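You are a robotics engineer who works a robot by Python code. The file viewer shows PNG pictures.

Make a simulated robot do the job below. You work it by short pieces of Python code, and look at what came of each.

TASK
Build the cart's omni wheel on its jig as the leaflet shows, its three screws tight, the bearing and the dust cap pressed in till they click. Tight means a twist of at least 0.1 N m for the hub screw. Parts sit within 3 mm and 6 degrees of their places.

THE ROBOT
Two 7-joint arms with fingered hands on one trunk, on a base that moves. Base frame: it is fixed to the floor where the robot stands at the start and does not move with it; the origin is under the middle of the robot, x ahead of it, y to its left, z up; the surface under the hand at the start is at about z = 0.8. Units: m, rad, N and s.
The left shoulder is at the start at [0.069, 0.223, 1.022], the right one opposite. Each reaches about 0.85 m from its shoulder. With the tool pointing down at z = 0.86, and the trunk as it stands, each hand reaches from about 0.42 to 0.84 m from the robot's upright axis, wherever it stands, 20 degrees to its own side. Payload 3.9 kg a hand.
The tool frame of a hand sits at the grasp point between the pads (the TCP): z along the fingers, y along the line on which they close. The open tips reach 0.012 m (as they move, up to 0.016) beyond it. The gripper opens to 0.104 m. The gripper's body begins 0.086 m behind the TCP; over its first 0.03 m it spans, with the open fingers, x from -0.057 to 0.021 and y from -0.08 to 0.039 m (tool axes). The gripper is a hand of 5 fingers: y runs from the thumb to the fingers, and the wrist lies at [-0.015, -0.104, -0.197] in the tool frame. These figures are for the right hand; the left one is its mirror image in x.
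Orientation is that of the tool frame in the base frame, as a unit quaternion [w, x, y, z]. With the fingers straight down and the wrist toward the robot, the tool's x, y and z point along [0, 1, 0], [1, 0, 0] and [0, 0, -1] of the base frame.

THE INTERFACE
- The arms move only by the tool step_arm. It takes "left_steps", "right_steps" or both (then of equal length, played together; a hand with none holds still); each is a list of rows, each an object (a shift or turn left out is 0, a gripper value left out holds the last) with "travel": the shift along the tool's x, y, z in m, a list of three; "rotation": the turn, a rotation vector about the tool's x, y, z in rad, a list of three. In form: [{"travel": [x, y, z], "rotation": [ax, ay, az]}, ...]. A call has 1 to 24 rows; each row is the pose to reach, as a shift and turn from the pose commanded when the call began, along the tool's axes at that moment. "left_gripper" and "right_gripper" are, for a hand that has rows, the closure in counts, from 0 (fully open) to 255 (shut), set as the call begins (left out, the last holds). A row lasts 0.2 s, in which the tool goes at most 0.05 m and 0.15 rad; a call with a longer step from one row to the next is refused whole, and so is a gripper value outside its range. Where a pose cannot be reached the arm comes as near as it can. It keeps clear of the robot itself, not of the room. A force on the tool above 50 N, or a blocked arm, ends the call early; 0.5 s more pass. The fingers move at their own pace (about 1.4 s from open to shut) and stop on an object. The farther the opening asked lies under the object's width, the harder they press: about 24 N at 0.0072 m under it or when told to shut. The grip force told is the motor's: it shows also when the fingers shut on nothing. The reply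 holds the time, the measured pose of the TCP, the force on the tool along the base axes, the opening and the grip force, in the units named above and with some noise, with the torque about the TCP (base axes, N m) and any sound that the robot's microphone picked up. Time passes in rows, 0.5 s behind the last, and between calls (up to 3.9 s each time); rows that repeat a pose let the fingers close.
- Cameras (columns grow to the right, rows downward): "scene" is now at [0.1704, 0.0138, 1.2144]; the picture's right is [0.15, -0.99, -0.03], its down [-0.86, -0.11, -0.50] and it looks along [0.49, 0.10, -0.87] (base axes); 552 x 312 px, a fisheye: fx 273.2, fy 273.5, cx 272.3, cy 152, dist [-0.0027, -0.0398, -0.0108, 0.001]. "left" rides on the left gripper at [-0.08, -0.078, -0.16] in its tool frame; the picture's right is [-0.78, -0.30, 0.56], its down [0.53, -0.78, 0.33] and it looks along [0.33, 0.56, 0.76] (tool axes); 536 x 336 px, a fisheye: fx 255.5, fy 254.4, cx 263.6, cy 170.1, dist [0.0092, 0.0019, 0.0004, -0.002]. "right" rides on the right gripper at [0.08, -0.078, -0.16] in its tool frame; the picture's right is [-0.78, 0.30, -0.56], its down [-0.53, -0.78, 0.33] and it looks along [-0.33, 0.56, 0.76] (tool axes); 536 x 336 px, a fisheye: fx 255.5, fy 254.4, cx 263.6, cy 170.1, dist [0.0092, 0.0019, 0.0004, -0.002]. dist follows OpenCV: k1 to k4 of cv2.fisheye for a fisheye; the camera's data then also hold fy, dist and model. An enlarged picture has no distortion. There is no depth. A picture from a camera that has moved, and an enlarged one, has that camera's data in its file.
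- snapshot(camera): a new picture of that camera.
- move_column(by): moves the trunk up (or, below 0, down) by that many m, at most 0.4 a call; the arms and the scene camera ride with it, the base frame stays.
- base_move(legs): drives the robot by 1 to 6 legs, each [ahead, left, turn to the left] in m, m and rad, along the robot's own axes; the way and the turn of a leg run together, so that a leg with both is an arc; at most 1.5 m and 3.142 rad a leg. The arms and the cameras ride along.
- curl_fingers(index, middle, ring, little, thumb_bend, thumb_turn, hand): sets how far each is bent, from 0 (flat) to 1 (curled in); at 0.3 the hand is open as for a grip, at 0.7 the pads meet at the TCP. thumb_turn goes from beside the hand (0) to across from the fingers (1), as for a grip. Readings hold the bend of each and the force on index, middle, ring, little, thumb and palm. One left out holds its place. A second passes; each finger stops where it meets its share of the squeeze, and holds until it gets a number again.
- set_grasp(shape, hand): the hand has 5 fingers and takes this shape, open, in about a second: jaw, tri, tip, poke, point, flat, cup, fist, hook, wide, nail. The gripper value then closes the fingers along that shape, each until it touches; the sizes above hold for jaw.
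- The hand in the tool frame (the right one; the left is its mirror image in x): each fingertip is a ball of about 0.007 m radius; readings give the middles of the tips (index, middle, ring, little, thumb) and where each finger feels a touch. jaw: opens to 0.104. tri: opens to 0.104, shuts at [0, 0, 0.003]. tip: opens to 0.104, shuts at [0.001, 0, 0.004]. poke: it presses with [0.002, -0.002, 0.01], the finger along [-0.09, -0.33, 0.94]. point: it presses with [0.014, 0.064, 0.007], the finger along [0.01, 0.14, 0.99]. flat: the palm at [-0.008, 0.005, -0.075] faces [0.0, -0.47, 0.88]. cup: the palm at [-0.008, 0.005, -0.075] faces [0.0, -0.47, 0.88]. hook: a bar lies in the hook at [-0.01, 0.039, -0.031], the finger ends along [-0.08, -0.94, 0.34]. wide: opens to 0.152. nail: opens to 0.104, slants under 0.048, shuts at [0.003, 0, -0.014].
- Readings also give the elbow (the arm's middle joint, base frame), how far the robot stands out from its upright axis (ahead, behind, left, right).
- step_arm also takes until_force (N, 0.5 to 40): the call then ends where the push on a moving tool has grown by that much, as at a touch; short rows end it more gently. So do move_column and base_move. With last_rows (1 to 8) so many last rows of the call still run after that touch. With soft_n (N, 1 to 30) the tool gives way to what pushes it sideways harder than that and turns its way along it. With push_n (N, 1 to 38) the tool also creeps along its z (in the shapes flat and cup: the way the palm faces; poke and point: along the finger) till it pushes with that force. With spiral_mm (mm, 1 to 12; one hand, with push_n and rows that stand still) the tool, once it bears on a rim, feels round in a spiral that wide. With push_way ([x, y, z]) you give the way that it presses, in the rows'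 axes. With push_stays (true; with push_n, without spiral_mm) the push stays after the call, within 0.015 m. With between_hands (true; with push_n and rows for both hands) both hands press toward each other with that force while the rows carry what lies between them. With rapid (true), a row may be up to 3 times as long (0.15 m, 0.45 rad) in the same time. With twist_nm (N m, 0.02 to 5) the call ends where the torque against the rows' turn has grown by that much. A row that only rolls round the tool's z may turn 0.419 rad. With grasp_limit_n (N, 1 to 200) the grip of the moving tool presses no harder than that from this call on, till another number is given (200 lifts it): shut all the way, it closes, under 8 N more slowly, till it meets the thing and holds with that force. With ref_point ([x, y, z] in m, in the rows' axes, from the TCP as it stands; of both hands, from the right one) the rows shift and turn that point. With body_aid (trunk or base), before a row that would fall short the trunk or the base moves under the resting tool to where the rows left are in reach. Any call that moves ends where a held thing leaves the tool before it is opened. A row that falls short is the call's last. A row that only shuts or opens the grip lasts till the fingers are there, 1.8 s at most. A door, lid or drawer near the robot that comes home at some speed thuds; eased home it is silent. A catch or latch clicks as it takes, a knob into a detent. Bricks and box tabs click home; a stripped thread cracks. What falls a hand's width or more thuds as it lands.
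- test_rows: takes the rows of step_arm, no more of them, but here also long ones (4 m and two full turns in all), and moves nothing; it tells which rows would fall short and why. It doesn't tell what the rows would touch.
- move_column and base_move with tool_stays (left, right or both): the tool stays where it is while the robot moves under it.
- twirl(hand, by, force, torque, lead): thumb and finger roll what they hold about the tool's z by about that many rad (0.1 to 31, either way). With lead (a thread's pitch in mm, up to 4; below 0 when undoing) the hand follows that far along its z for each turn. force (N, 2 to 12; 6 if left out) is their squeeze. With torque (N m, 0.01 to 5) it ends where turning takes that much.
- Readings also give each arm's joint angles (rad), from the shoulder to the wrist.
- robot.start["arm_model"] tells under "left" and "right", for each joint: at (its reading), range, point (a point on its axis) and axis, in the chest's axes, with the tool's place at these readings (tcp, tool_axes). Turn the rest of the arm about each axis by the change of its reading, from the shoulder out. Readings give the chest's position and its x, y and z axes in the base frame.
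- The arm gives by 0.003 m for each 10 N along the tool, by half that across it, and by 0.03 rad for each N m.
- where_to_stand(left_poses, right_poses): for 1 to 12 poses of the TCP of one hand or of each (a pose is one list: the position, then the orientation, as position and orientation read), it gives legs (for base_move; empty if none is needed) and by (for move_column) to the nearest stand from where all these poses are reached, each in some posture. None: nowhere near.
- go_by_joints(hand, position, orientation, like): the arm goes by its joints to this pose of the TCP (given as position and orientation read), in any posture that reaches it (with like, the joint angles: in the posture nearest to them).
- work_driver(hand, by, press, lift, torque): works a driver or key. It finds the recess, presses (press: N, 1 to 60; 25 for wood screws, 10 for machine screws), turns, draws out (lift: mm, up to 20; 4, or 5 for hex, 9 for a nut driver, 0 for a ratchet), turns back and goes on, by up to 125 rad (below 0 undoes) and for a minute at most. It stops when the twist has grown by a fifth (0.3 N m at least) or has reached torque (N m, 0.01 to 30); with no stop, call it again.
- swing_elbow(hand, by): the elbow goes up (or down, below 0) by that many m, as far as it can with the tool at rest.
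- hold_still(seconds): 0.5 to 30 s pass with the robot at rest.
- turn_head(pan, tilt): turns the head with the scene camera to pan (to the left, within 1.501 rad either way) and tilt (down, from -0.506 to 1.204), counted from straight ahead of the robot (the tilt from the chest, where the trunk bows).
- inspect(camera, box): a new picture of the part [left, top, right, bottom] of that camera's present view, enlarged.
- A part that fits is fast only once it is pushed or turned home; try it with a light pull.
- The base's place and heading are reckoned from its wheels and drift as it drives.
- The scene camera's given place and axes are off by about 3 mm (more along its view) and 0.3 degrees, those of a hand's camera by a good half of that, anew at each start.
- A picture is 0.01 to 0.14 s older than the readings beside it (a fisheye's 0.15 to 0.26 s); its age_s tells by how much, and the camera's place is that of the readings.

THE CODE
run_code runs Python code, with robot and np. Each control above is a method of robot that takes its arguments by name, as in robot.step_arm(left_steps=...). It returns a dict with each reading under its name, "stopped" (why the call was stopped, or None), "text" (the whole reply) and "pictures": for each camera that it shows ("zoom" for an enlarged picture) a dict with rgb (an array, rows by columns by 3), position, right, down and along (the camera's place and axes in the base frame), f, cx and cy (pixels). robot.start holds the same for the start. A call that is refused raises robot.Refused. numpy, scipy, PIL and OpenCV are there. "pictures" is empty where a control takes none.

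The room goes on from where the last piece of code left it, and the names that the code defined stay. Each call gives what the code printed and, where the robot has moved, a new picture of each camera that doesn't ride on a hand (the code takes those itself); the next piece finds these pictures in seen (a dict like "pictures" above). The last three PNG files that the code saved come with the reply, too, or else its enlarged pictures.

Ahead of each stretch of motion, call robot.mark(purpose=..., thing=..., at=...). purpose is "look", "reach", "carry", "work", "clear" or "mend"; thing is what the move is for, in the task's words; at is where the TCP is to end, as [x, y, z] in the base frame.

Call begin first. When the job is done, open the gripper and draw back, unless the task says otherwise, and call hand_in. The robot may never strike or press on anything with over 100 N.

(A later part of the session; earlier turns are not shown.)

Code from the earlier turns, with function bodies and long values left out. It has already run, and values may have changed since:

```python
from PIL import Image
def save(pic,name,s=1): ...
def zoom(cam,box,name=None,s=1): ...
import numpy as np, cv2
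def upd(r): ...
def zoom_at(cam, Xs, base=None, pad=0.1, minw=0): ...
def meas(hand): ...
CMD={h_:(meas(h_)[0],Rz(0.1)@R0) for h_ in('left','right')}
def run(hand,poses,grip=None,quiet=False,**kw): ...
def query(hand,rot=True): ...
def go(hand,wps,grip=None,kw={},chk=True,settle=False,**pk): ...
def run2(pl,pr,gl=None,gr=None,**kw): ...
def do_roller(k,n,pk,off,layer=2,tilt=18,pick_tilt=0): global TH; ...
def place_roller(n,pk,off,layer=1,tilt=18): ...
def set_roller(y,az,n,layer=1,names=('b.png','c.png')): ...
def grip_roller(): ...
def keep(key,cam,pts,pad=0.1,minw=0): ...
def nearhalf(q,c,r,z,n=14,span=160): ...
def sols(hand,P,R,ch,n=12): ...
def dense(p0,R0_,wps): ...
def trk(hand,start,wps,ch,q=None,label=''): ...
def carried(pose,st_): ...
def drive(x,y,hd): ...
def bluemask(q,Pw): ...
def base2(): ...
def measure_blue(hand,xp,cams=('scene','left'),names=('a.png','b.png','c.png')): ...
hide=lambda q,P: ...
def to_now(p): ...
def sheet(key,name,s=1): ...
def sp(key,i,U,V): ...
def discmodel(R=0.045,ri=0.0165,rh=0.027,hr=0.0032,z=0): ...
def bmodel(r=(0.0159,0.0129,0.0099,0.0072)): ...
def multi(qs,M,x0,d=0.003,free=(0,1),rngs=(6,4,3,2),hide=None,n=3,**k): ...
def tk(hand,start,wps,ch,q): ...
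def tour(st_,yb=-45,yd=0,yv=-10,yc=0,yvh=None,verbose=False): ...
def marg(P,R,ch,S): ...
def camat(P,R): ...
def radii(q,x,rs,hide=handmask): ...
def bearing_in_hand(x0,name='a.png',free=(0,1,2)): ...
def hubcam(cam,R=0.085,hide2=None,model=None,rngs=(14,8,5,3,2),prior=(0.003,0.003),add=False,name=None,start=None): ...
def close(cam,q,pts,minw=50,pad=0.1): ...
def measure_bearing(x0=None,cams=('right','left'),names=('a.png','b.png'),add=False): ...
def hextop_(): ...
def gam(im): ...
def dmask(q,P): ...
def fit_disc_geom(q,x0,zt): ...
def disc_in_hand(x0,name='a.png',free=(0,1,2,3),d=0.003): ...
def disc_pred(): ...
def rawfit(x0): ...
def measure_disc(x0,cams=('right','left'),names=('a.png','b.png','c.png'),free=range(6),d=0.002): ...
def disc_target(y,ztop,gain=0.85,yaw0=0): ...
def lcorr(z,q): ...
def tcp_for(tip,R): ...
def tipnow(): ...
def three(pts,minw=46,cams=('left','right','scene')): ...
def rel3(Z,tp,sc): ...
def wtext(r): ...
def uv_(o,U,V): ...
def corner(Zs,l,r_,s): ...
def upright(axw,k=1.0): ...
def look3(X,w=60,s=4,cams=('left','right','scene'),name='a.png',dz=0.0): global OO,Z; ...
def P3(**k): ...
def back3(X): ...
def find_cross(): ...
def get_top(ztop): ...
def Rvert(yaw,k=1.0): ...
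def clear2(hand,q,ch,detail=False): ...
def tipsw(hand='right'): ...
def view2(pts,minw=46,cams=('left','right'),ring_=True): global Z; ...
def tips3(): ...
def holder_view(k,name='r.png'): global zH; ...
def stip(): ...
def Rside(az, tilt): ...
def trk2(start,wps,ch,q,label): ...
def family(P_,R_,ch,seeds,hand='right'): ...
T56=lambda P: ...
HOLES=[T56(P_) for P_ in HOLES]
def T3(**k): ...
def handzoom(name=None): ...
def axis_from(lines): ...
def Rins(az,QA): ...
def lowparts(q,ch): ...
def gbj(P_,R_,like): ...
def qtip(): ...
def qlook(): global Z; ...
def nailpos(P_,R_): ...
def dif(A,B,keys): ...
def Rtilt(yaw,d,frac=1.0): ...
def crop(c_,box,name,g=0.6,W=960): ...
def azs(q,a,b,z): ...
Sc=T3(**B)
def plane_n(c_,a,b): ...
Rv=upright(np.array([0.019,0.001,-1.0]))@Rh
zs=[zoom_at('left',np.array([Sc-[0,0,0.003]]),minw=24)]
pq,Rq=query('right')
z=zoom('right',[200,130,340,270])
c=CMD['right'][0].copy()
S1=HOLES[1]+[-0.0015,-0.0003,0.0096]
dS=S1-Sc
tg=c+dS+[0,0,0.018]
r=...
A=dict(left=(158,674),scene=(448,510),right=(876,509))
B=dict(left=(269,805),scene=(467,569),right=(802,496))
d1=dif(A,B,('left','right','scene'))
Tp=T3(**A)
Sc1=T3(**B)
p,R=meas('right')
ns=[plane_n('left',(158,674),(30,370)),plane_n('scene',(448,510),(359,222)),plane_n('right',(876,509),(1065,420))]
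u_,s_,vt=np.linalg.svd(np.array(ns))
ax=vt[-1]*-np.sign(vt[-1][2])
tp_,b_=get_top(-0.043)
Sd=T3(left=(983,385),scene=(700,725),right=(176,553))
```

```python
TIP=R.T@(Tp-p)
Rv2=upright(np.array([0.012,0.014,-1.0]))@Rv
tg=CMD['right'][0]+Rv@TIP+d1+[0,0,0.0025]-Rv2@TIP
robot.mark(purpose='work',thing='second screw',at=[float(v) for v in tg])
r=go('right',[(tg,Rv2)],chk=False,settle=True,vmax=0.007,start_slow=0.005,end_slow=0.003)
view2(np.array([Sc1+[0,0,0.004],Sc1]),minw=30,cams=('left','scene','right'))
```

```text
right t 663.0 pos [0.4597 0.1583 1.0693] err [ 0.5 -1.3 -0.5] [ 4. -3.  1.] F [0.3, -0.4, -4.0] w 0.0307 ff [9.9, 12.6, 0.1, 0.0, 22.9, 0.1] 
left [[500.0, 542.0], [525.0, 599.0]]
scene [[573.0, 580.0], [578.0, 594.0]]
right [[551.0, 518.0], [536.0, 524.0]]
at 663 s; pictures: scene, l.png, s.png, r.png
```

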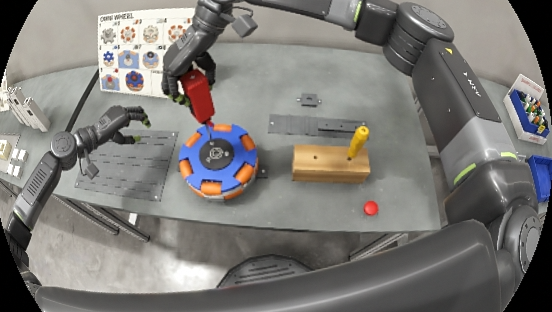

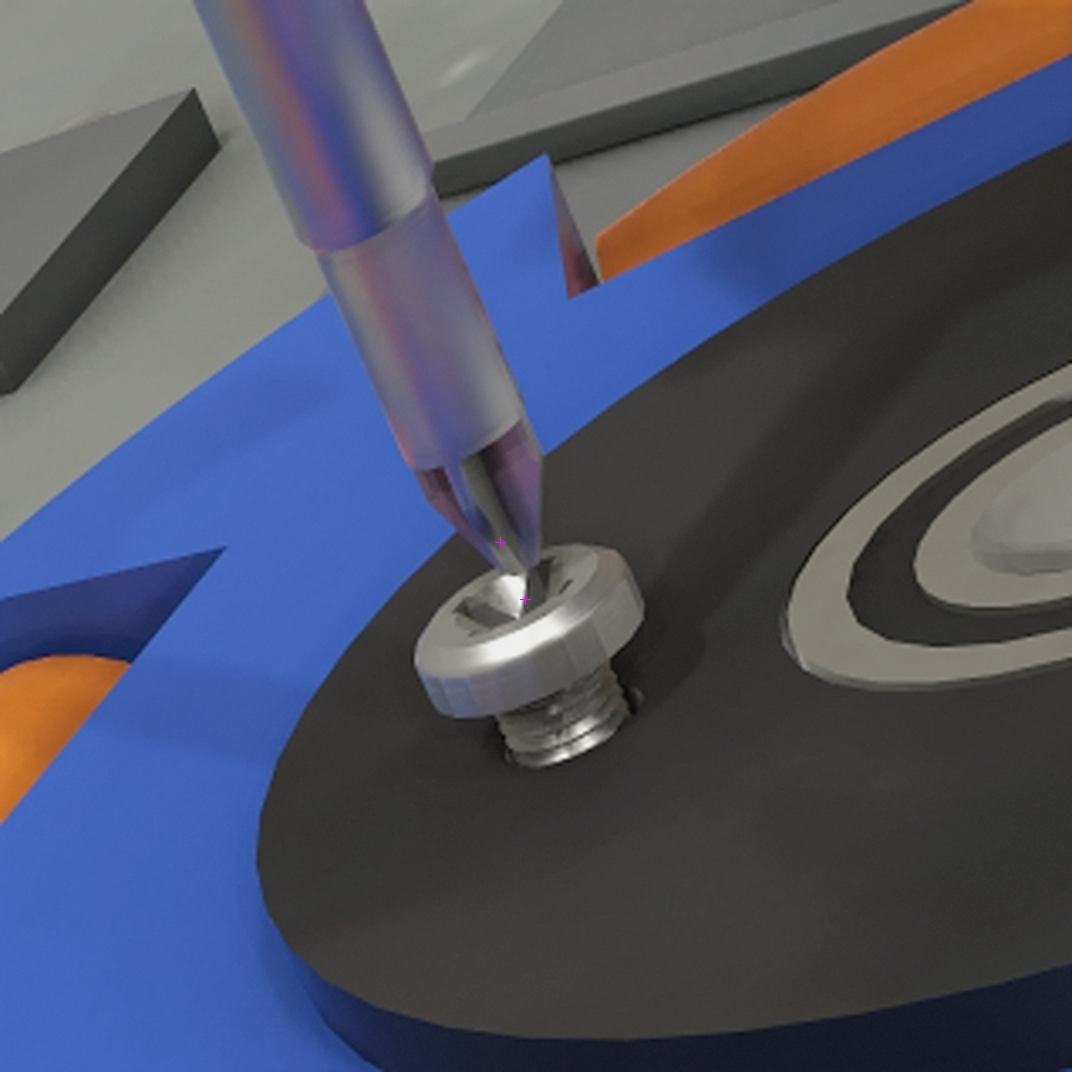

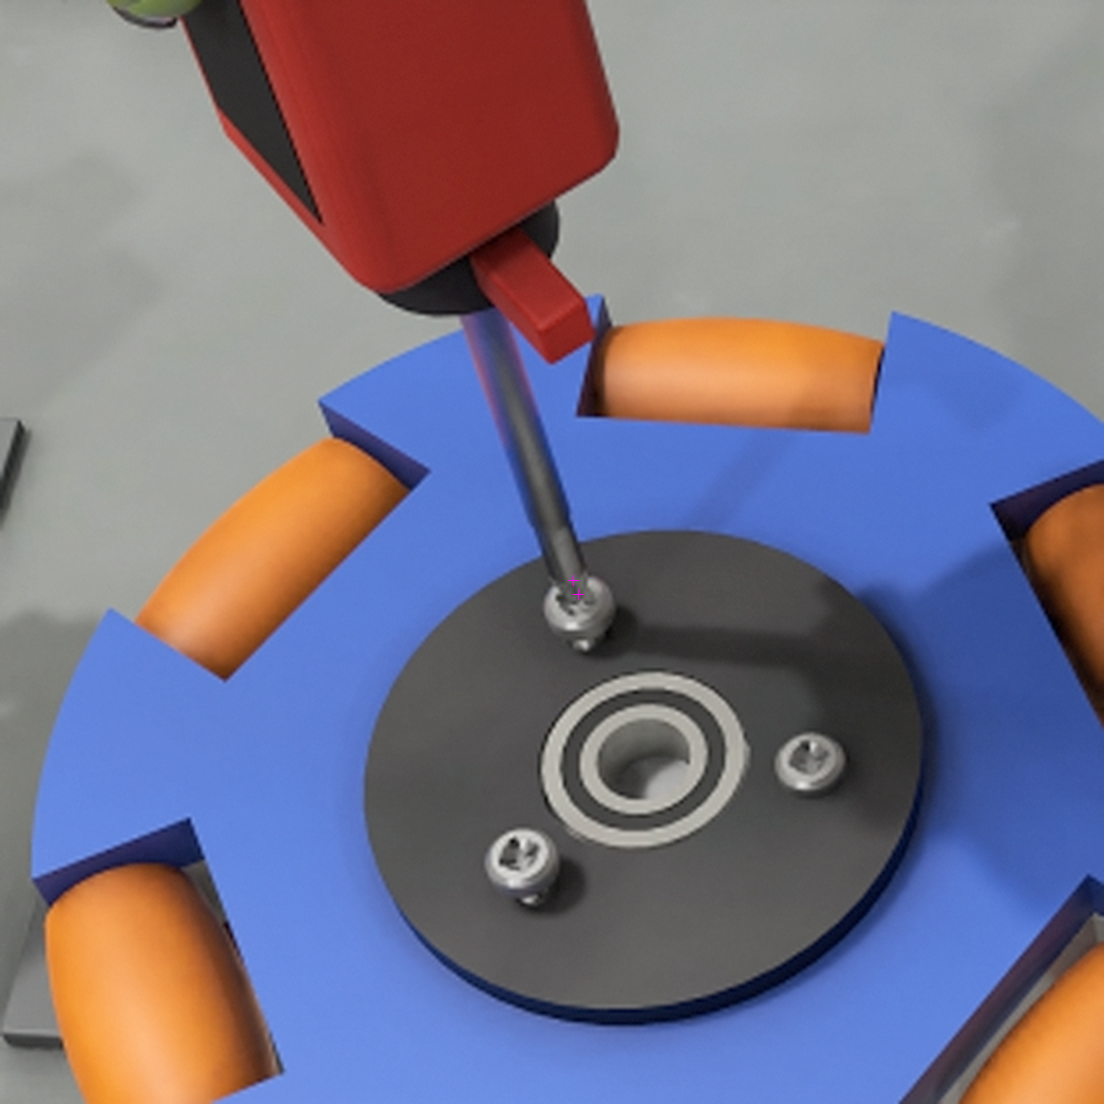

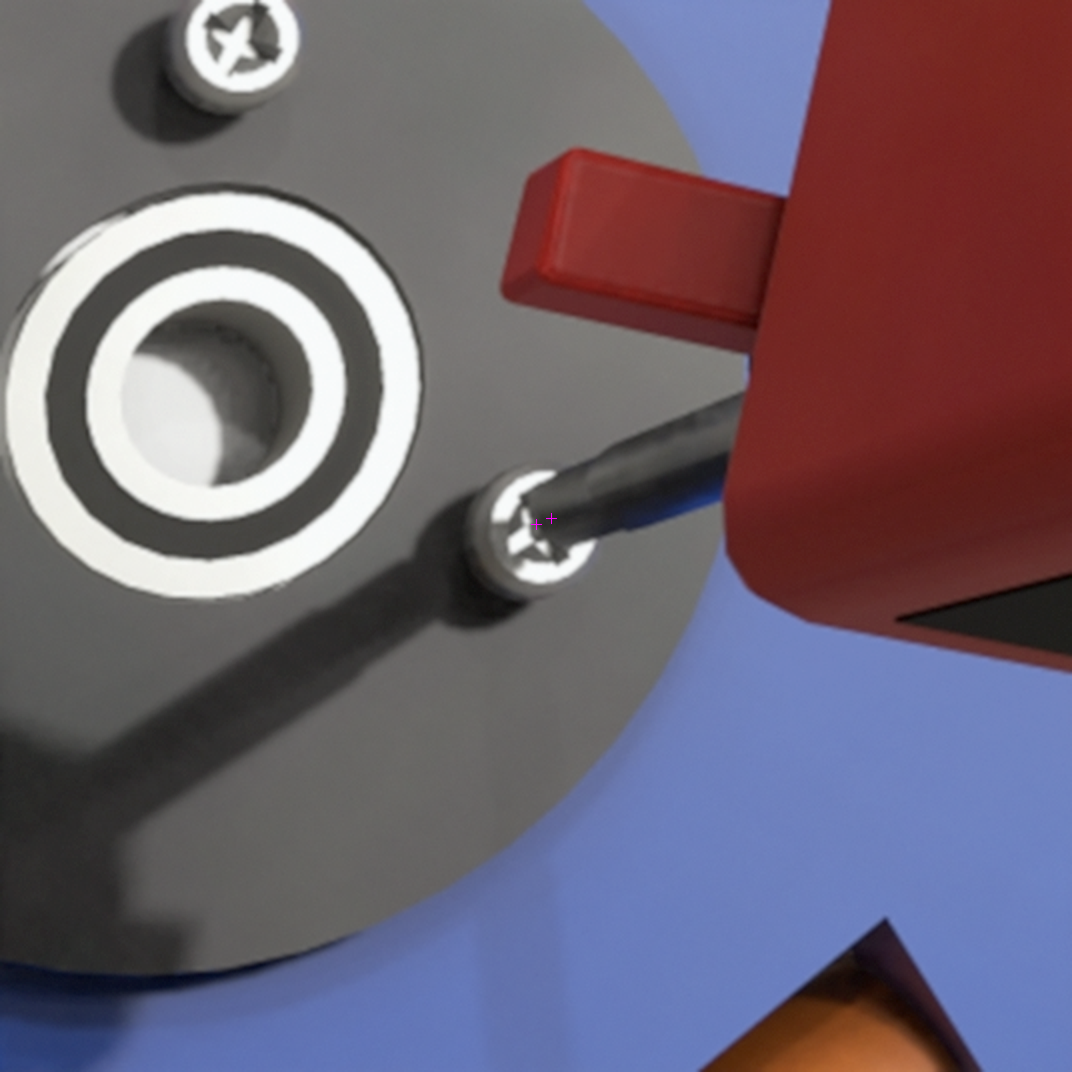

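```python
A=dict(left=(526,568),scene=(576,598),right=(535,531)); B=dict(left=(513,597),scene=(576,600),right=(543,528))
d=dif(A,B,('left','right','scene')); print(np.round(d*1000,1))
def seat(d,Rv):
    c=CMD['right'][0].copy(); dx=np.array([d[0],d[1],0])
    ps=[(c+dx*0.8+[0,0,min(0,d[2]+0.001)*0.6],Rv),(c+dx+[0,0,d[2]],Rv),(c+dx+[0,0,d[2]-0.0012],Rv),(c+dx+[0,0,d[2]-0.0012],Rv)]
    return run('right',ps,until_force=2)
def drive_screw(Rv,n=24,push=11,tw=0.25):
    way=Rv.T@np.array([0,0,-1.]); z0=meas('right')[0][2]
    rows=[{'rotation':[float(v) for v in way*0.002*(k+1)]} for k in range(n)]
    r=upd(robot.step_arm(right_steps=rows,push_n=push,push_way=[float(v) for v in way],twist_nm=tw,ref_point=[float(v) for v in TIP]))
    r1=r
    r=upd(robot.step_arm(right_steps=[{'travel':[float(v) for v in -way*s]} for s in (0.003,0.0045)]))
    wtext(r1); print('sank',z0-r1['right_position'][2]); print('after ease',r['clock'],r['right_ft_force'],r['right_torque'],r['right_finger forces'])
    pq,Rq=query('right'); CMD['right']=(pq,Rq); return r1
r=seat(d,Rv2); print(r['stopped'],r['right_ft_force'])
view2(np.array([Sc1+[0,0,0.004],Sc1]),minw=30,cams=('left','right'))
```

```text
[ 0.6  0.6 -1.2]
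right t 664.2 pos [0.4607 0.1608 1.067 ] err [ 0.9  0.5 -0.4] [ 2. -3.  1.] F [-0.4, -0.1, -3.2] w 0.0307 ff [10.1, 12.6, 0.0, 0.0, 22.6, 0.0] 
None [-0.4, -0.1, -3.2]
left [[500.0, 542.0], [525.0, 599.0]]
right [[551.0, 509.0], [536.0, 515.0]]
at 664 s; pictures: scene, l.png, r.png
```

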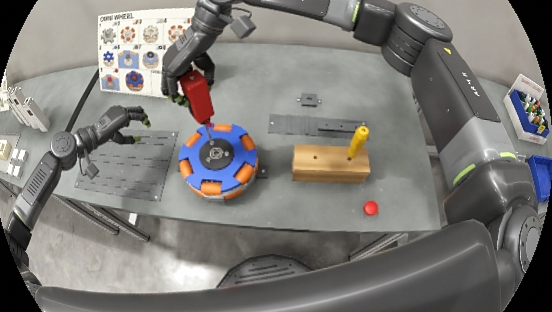

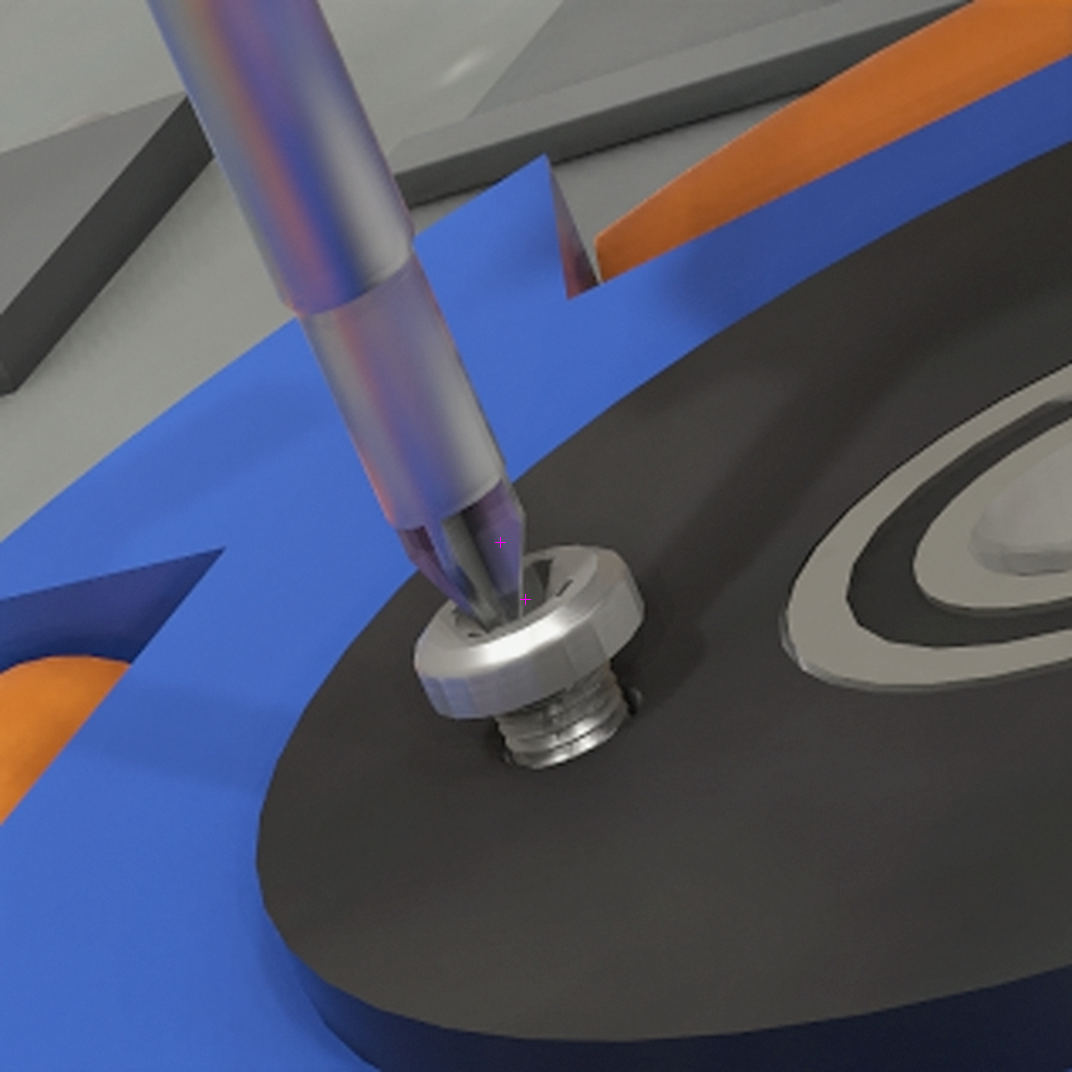

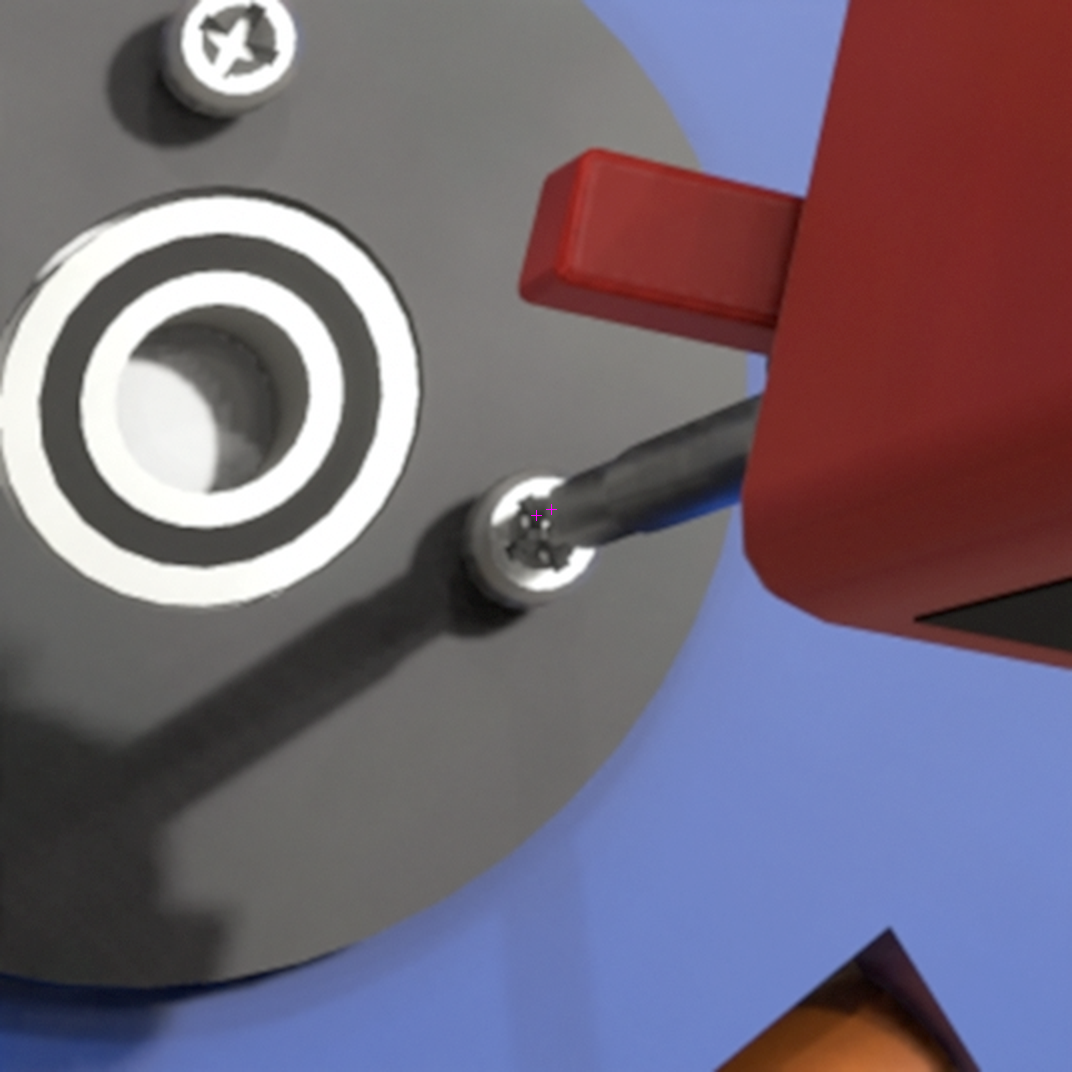

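```python
r1=drive_screw(Rv2)
view2(np.array([Sc1-[0,0,0.002],Sc1]),minw=30,cams=('left','right'))
```

```text
stopped: None
clock: 669.2
right_position: [0.4597, 0.1612, 1.06]
right_orientation: [-0.018, -0.15, 0.988, -0.007]
right_ft_force: [0.2, -0.6, 7.0]
right_torque: [-0.14, 0.0, 0.04]
right_grip_width: 0.0315
right_finger_force: 24.1
right_bend: [0.6, 0.57, 1.0, 1.0, 0.58, 1.0]
right_finger forces: [8.6, 13.7, 3.9, 0.0, 22.9, 0.0]
right_fingertips: [[0.0092, 0.0194, 0.0039], [-0.008, 0.0237, 0.0035], [-0.025, -0.0037, -0.0664], [-0.0366, -0.0059, -0.0712], [-0.0055, -0.0291, 0.0022]]
right_touch: [[0.0087, 0.0159, 0.0035], [-0.0096, 0.0204, 0.0033], [-0.0228, -0.008, -0.0469], -, [-0.0047, -0.0243, 0.0022]]
right_joint angles: [1.51, 0.264, -1.475, 1.375, -1.197, 1.171, 2.391]
right joints allow a turn about the tool's z of: [0.349, -1.396]
sank 0.006999999999999895
after ease 670.2 [-0.1, -0.5, -0.9] [-0.04, 0.01, 0.01] [8.5, 13.8, 0.0, 0.1, 22.4, 0.0]
left [[520.0, 590.0], [508.0, 561.0]]
right [[537.0, 516.0], [544.0, 513.0]]
at 670 s; pictures: scene, l.png, r.png
```

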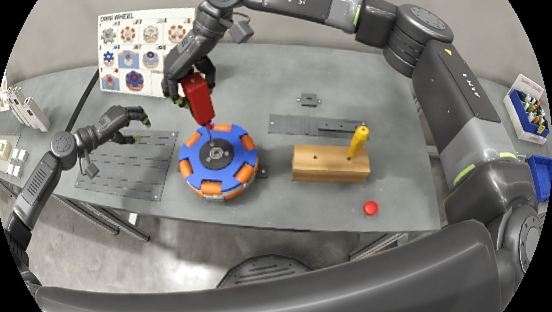

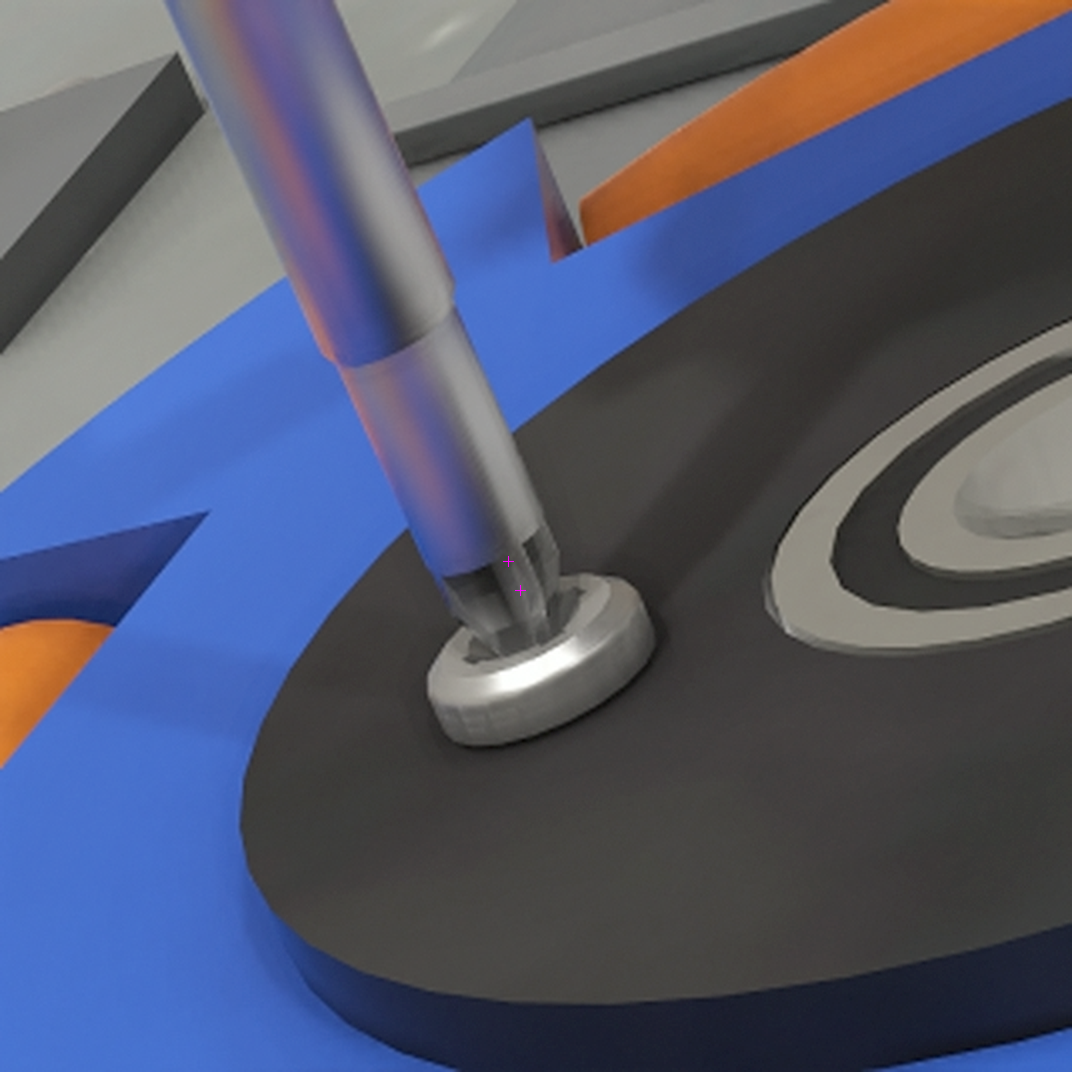

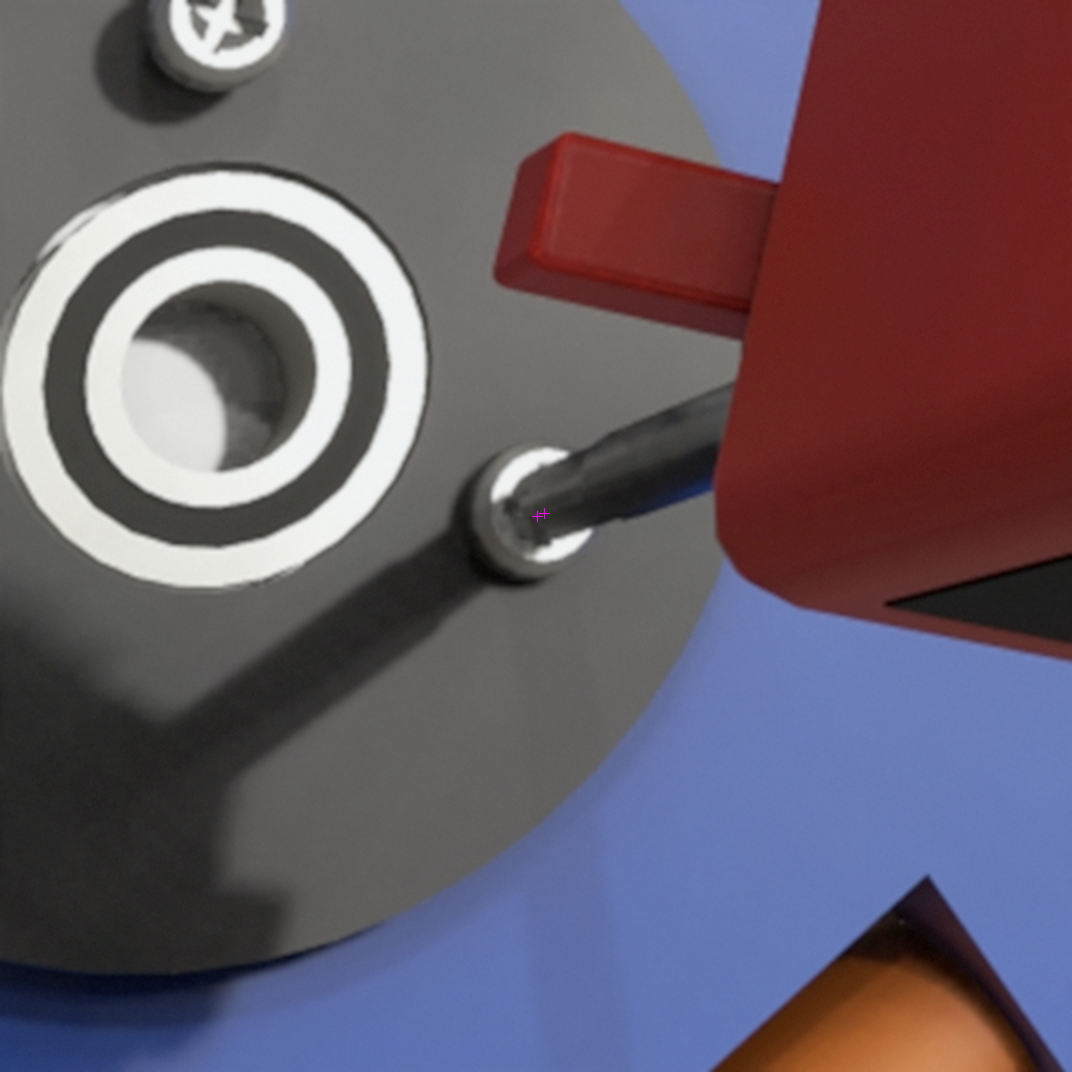

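```python
Rv2=CMD['right'][1]
r1=drive_screw(Rv2,n=10,push=11,tw=0.2)
view2(np.array([Sc1-[0,0,0.002],Sc1]),minw=30,cams=('left','right'))
```

```text
stopped: stopped in row 7 (right hand): the torque grew by the amount asked; the commanded pose is now the measured one
clock: 672.1
right_position: [0.4616, 0.1614, 1.0608]
right_orientation: [-0.019, -0.15, 0.989, -0.008]
right_ft_force: [0.2, -0.4, -1.0]
right_torque: [-0.02, 0.01, 0.01]
right_grip_width: 0.0304
right_finger_force: 24.2
right_bend: [0.6, 0.57, 1.0, 1.0, 0.58, 1.0]
right_finger forces: [8.6, 13.9, 0.1, 0.0, 22.7, 0.0]
right_fingertips: [[0.0092, 0.0194, 0.0039], [-0.008, 0.0237, 0.0035], [-0.0248, -0.0042, -0.0645], [-0.0366, -0.0059, -0.0712], [-0.0062, -0.0293, 0.0035]]
right_touch: [[0.008, 0.0164, 0.0052], [-0.009, 0.019, 0.004], -, -, [-0.0065, -0.024, 0.0034]]
right_joint angles: [1.511, 0.265, -1.477, 1.381, -1.199, 1.169, 2.398]
right joints allow a turn about the tool's z of: [0.349, -1.396]
stopped in row 7 (right hand): the torque grew by the amount asked; the commanded pose is now the measured one
sank -9.999999999998899e-05
after ease 672.6 [0.3, 0.3, -3.9] [0.02, 0.0, -0.01] [8.6, 14.0, 0.1, 0.0, 22.6, 0.0]
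left [[521.0, 590.0], [508.0, 562.0]]
right [[541.0, 512.0], [549.0, 509.0]]
at 673 s; pictures: scene, l.png, r.png
```

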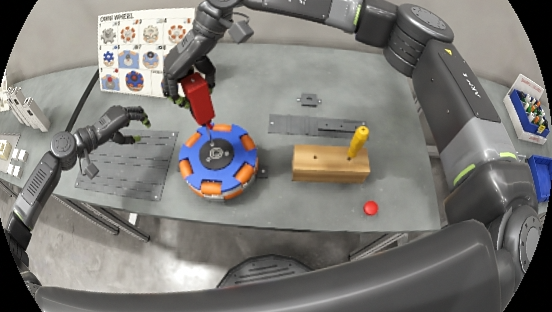

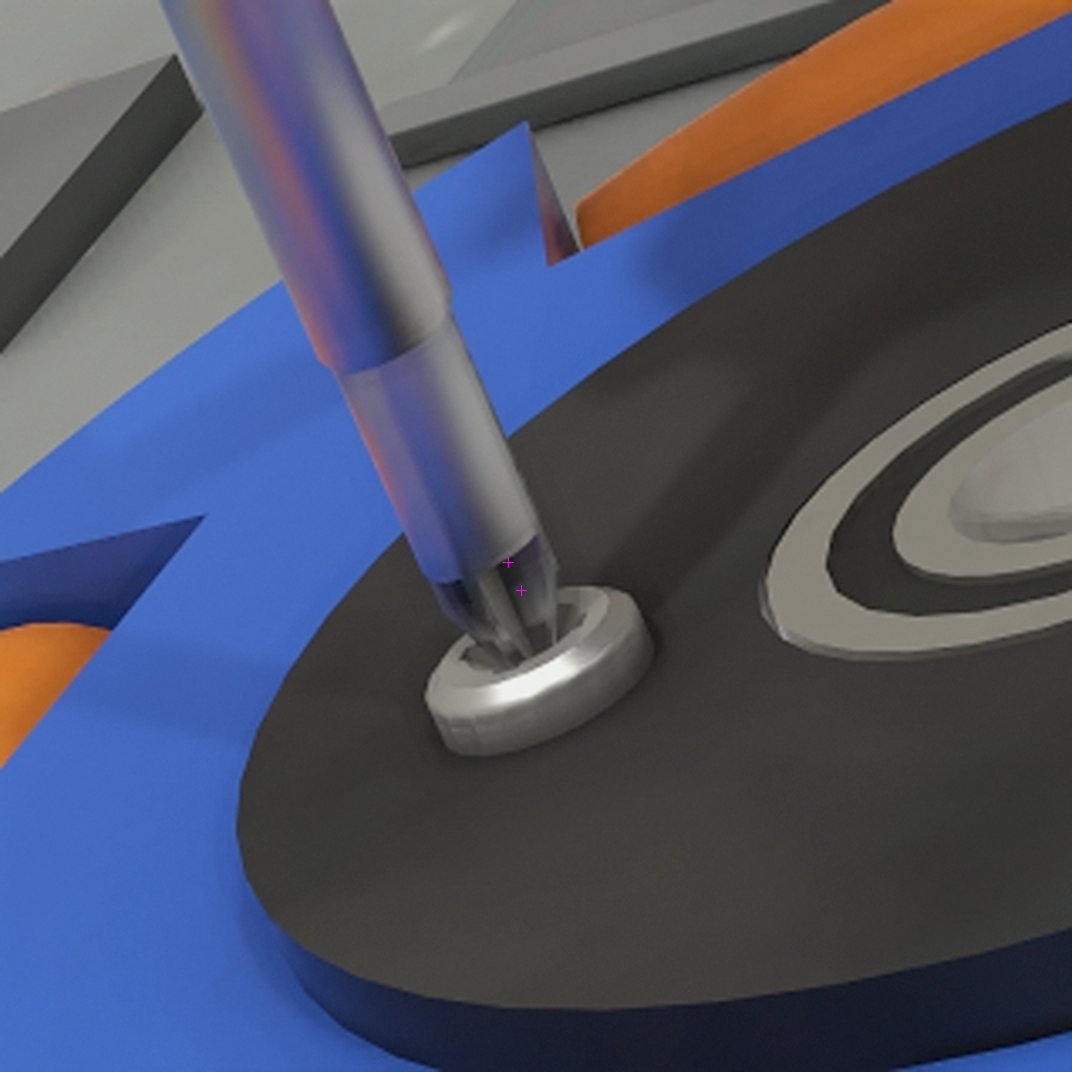

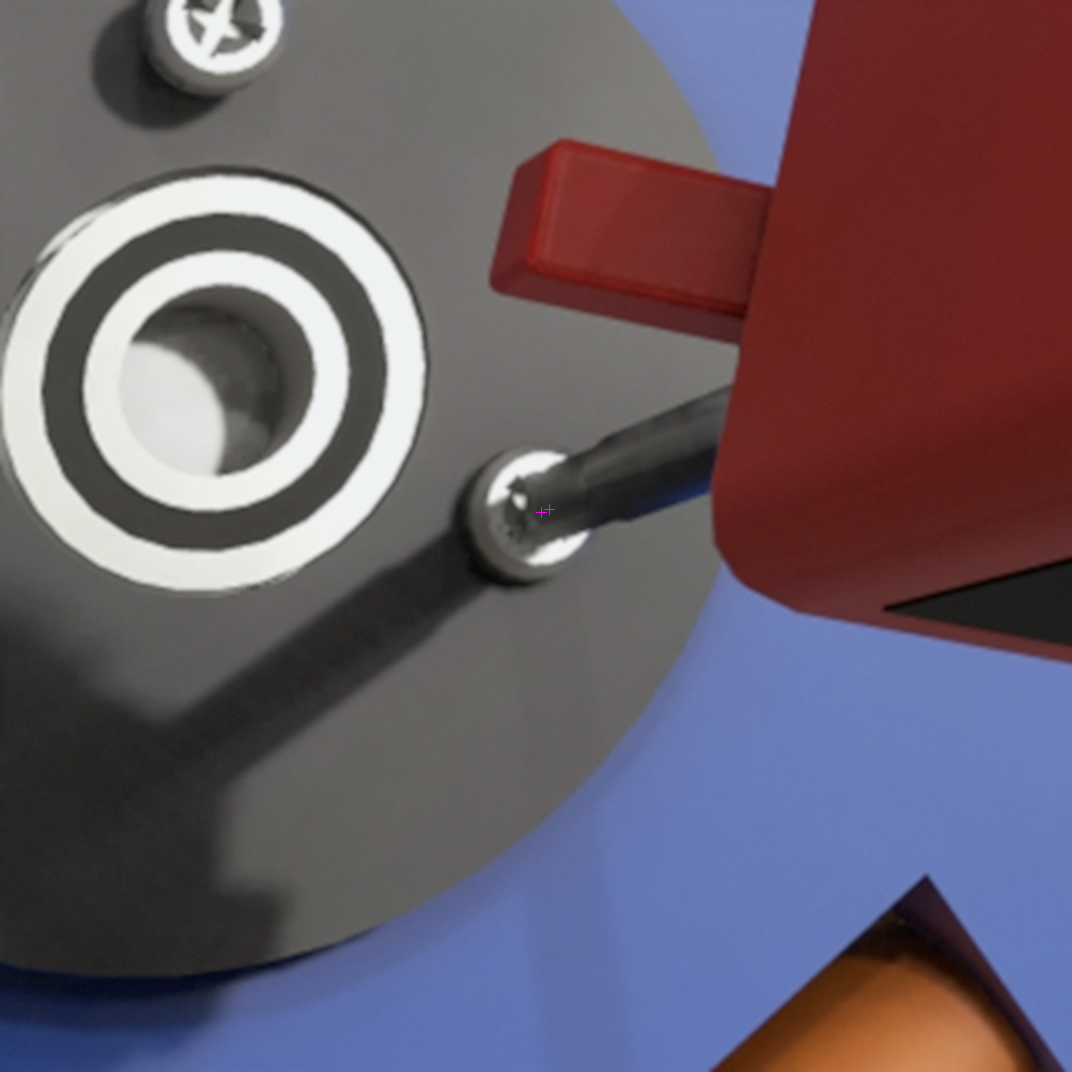

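```python
c,Rv2=CMD['right']; c=c.copy()
S0=HOLES[0]+[-0.001,-0.0003,0.0094]
dS=S0-Sc1; dS[2]=0
tg=c+dS+[0,0,0.008]
robot.mark(purpose='carry',thing='electric driver',at=[float(v) for v in tg])
r=go('right',[(c+[0,0,0.016],Rv2,0.006),(tg+[0.006,0,0.007],Rv2,0.008),(tg,Rv2)],chk=False,settle=True,vmax=0.018,start_slow=0.005,end_slow=0.004,acc=0.006)
print(r['stopped'],r['right_finger forces'],r['right_touch'],r['right_ft_force'])
view2(np.array([S0+[0,0,0.005],S0,Sc1-[0,0,0.005],Sd]),minw=40,cams=('left','scene','right'))
```

```text
right t 674.5 pos [0.4146 0.1705 1.0719] err [0.7 0.8 0.2] [-3.  3. -0.] F [0.4, 0.5, -2.3] w 0.0304 ff [8.6, 14.0, 0.0, 0.0, 22.6, 0.1] 
None [8.6, 14.0, 0.0, 0.0, 22.6, 0.1] [[0.0076, 0.0161, 0.0035], [-0.0092, 0.0201, 0.004], None, None, [-0.0044, -0.0242, 0.0037]] [0.4, 0.5, -2.3]
left [[897.0, 519.0], [921.0, 599.0], [73.0, 839.0], [788.0, 339.0]]
scene [[419.0, 692.0], [426.0, 708.0], [491.0, 471.0], [717.0, 611.0]]
right [[545.0, 225.0], [527.0, 232.0], [828.0, 707.0], [237.0, 835.0]]
at 675 s; pictures: scene, l.png, s.png, r.png
```

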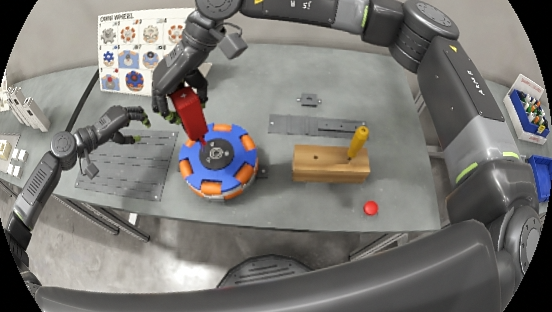

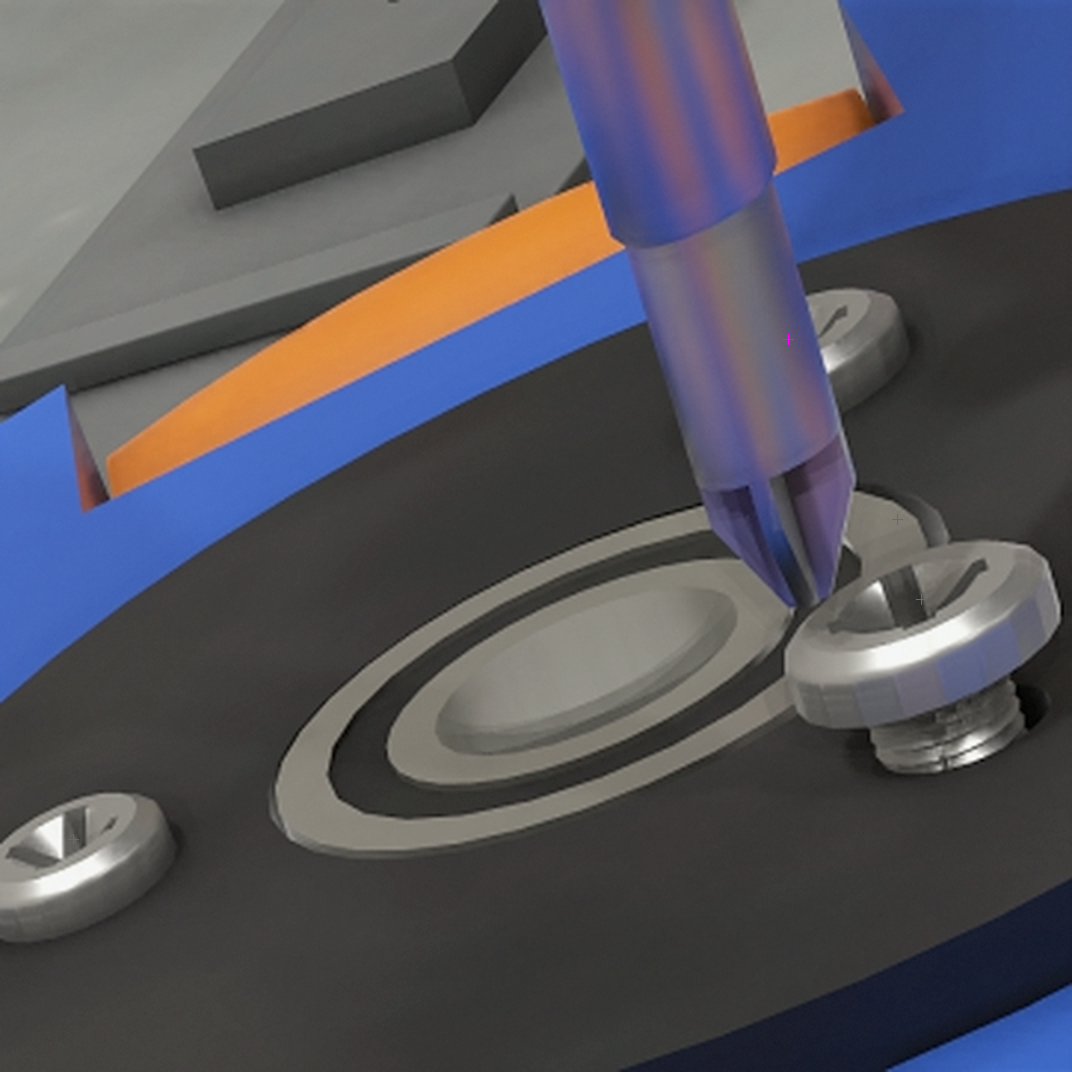

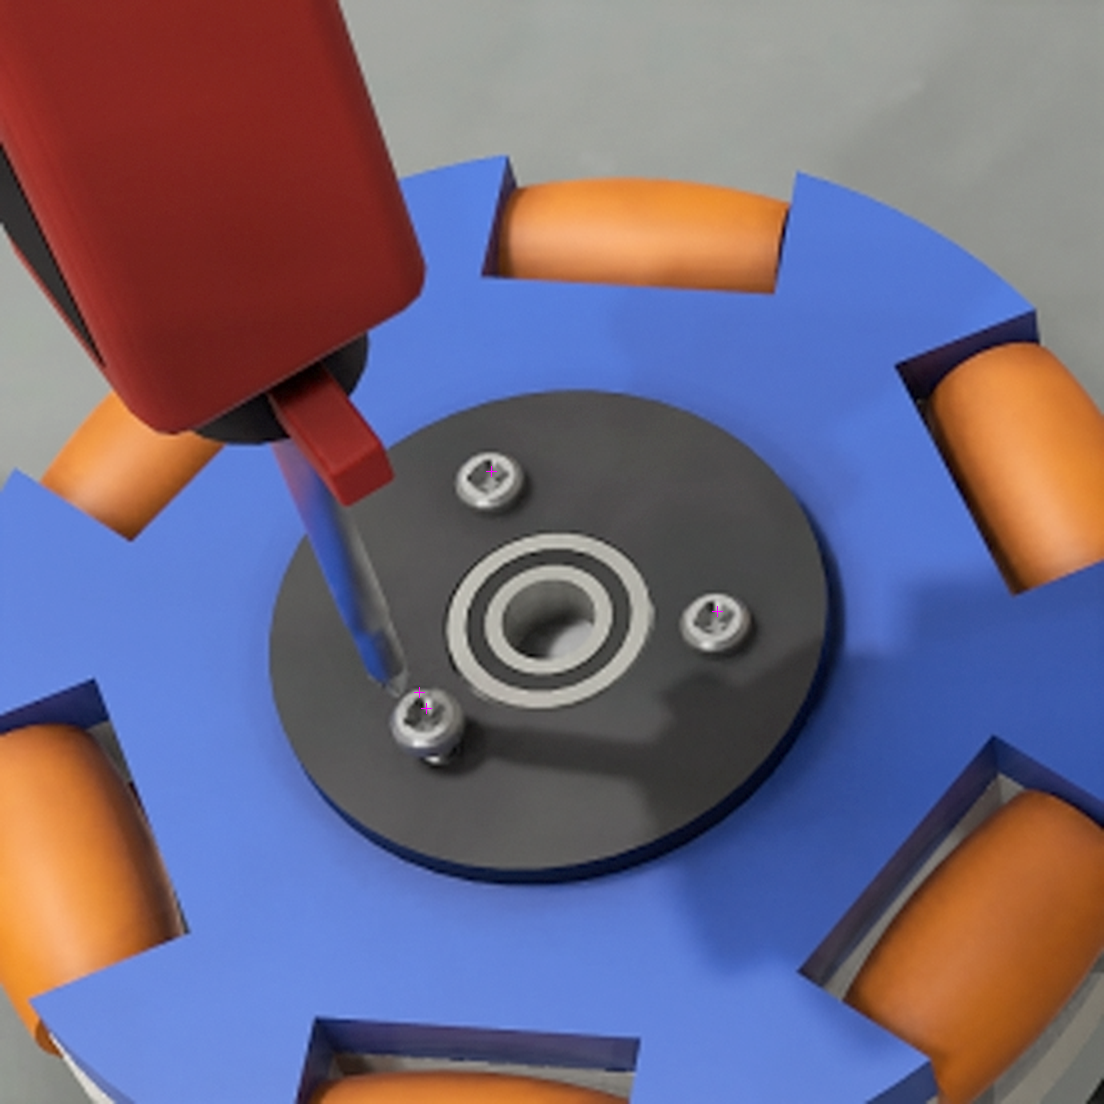

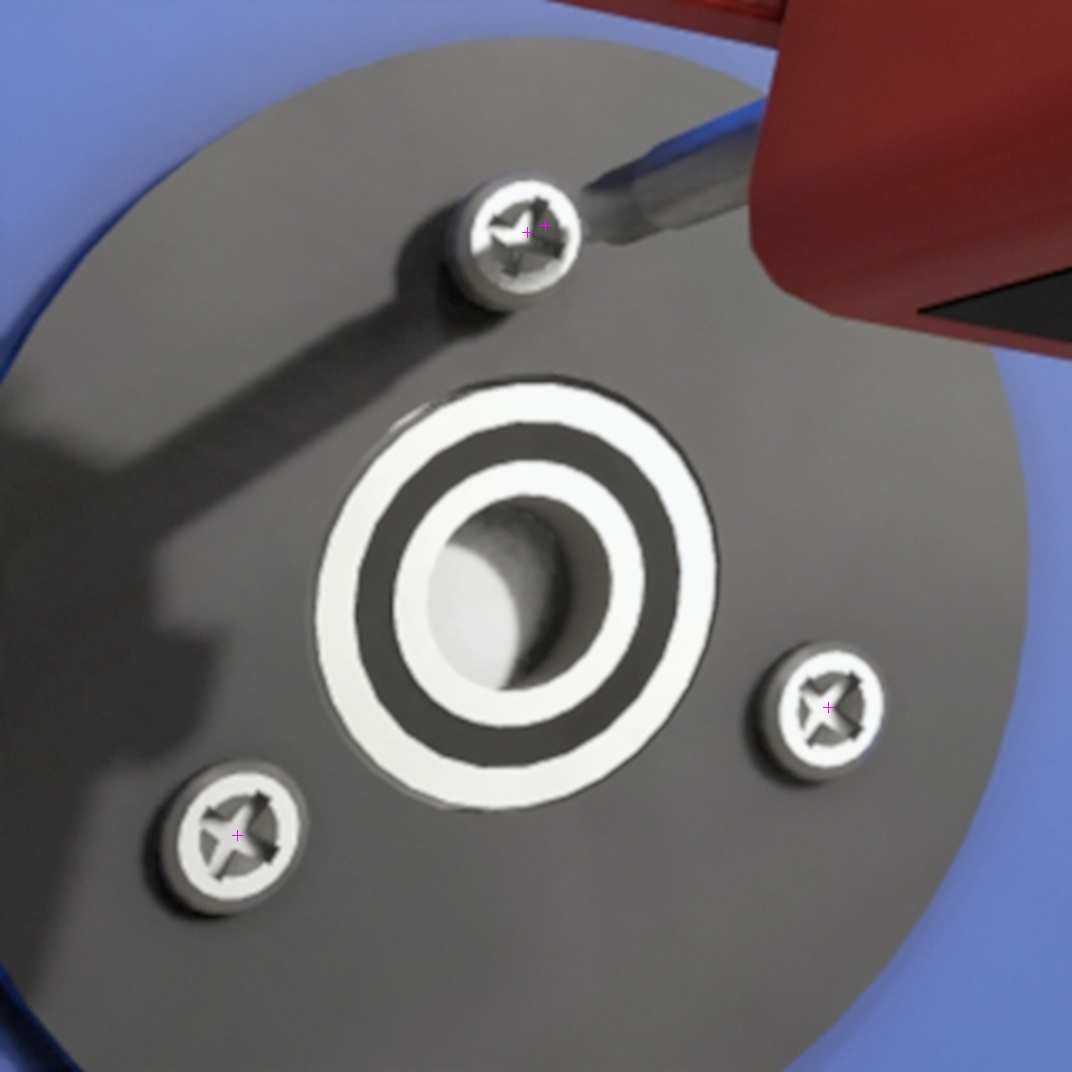

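```python
A=dict(left=(807,607),scene=(398,693),right=(585,226)); B=dict(left=(908,597),scene=(424,713),right=(525,235))
for ks in (('left','right','scene'),('left','right'),('left','scene')): print(ks,np.round(dif(A,B,ks)*1000,1))
d=dif(A,B,('left','right','scene'))
Tp=T3(**A); Sc0=T3(**B); p,R=meas('right'); print('tip tool',np.round(R.T@(Tp-p)*1000,1))
ns=[plane_n('left',(807,607),(637,0)),plane_n('scene',(398,693),(294,450)),plane_n('right',(585,226),(755,154))]
u_,s_,vt=np.linalg.svd(np.array(ns)); ax=vt[-1]*-np.sign(vt[-1][2]); print('axis',np.round(ax,4),np.round(s_,3),'in tool',np.round(R.T@ax,4))
Sd1=T3(left=(62,838),scene=(489,475),right=(832,709)); print('second head above disc',Sd1[2]-0.8863)
```

```text
('left', 'right', 'scene') [-2.8 -3.2 -2.7]
('left', 'right') [-2.9 -3.  -2.8]
('left', 'scene') [-2.7 -3.4 -2.9]
[0.416  0.1676 0.8984] [0.94 1.12 0.52]
[0.4132 0.1644 0.8957] [0.62 0.74 0.29]
tip tool [ -7.3  -1.7 173.3]
axis [ 0.0182  0.0074 -0.9998] [1.434 0.971 0.005] in tool [-0.0592  0.01    0.9982]
[0.4591 0.1555 0.8907] [0.47 0.74 0.31]
second head above disc 0.004370800910351913
at 675 s; pictures: none, as the robot has not moved
```

```python
TIP=R.T@(Tp-p)
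Rv3=upright(np.array([0.014,0.007,-1.0]))@Rv2
tg=CMD['right'][0]+Rv2@TIP+np.array([d[0]+0.0004,d[1],-0.0006])-Rv3@TIP
robot.mark(purpose='work',thing='third screw',at=[float(v) for v in tg])
r=go('right',[(tg,Rv3)],chk=False,settle=True,vmax=0.004,start_slow=0.003,end_slow=0.003)
view2(np.array([Sc0+[0,0,0.004],Sc0]),minw=30,cams=('left','scene','right'))
```

```text
right t 675.2 pos [0.414  0.1676 1.072 ] err [ 0.  -0.1  0.9] [-3.  0.  2.] F [0.3, 0.1, -3.1] w 0.0304 ff [8.6, 14.0, 0.1, 0.0, 22.6, 0.0] 
left [[478.0, 561.0], [500.0, 633.0]]
scene [[562.0, 587.0], [567.0, 599.0]]
right [[545.0, 519.0], [531.0, 525.0]]
at 675 s; pictures: scene, l.png, s.png, r.png
```

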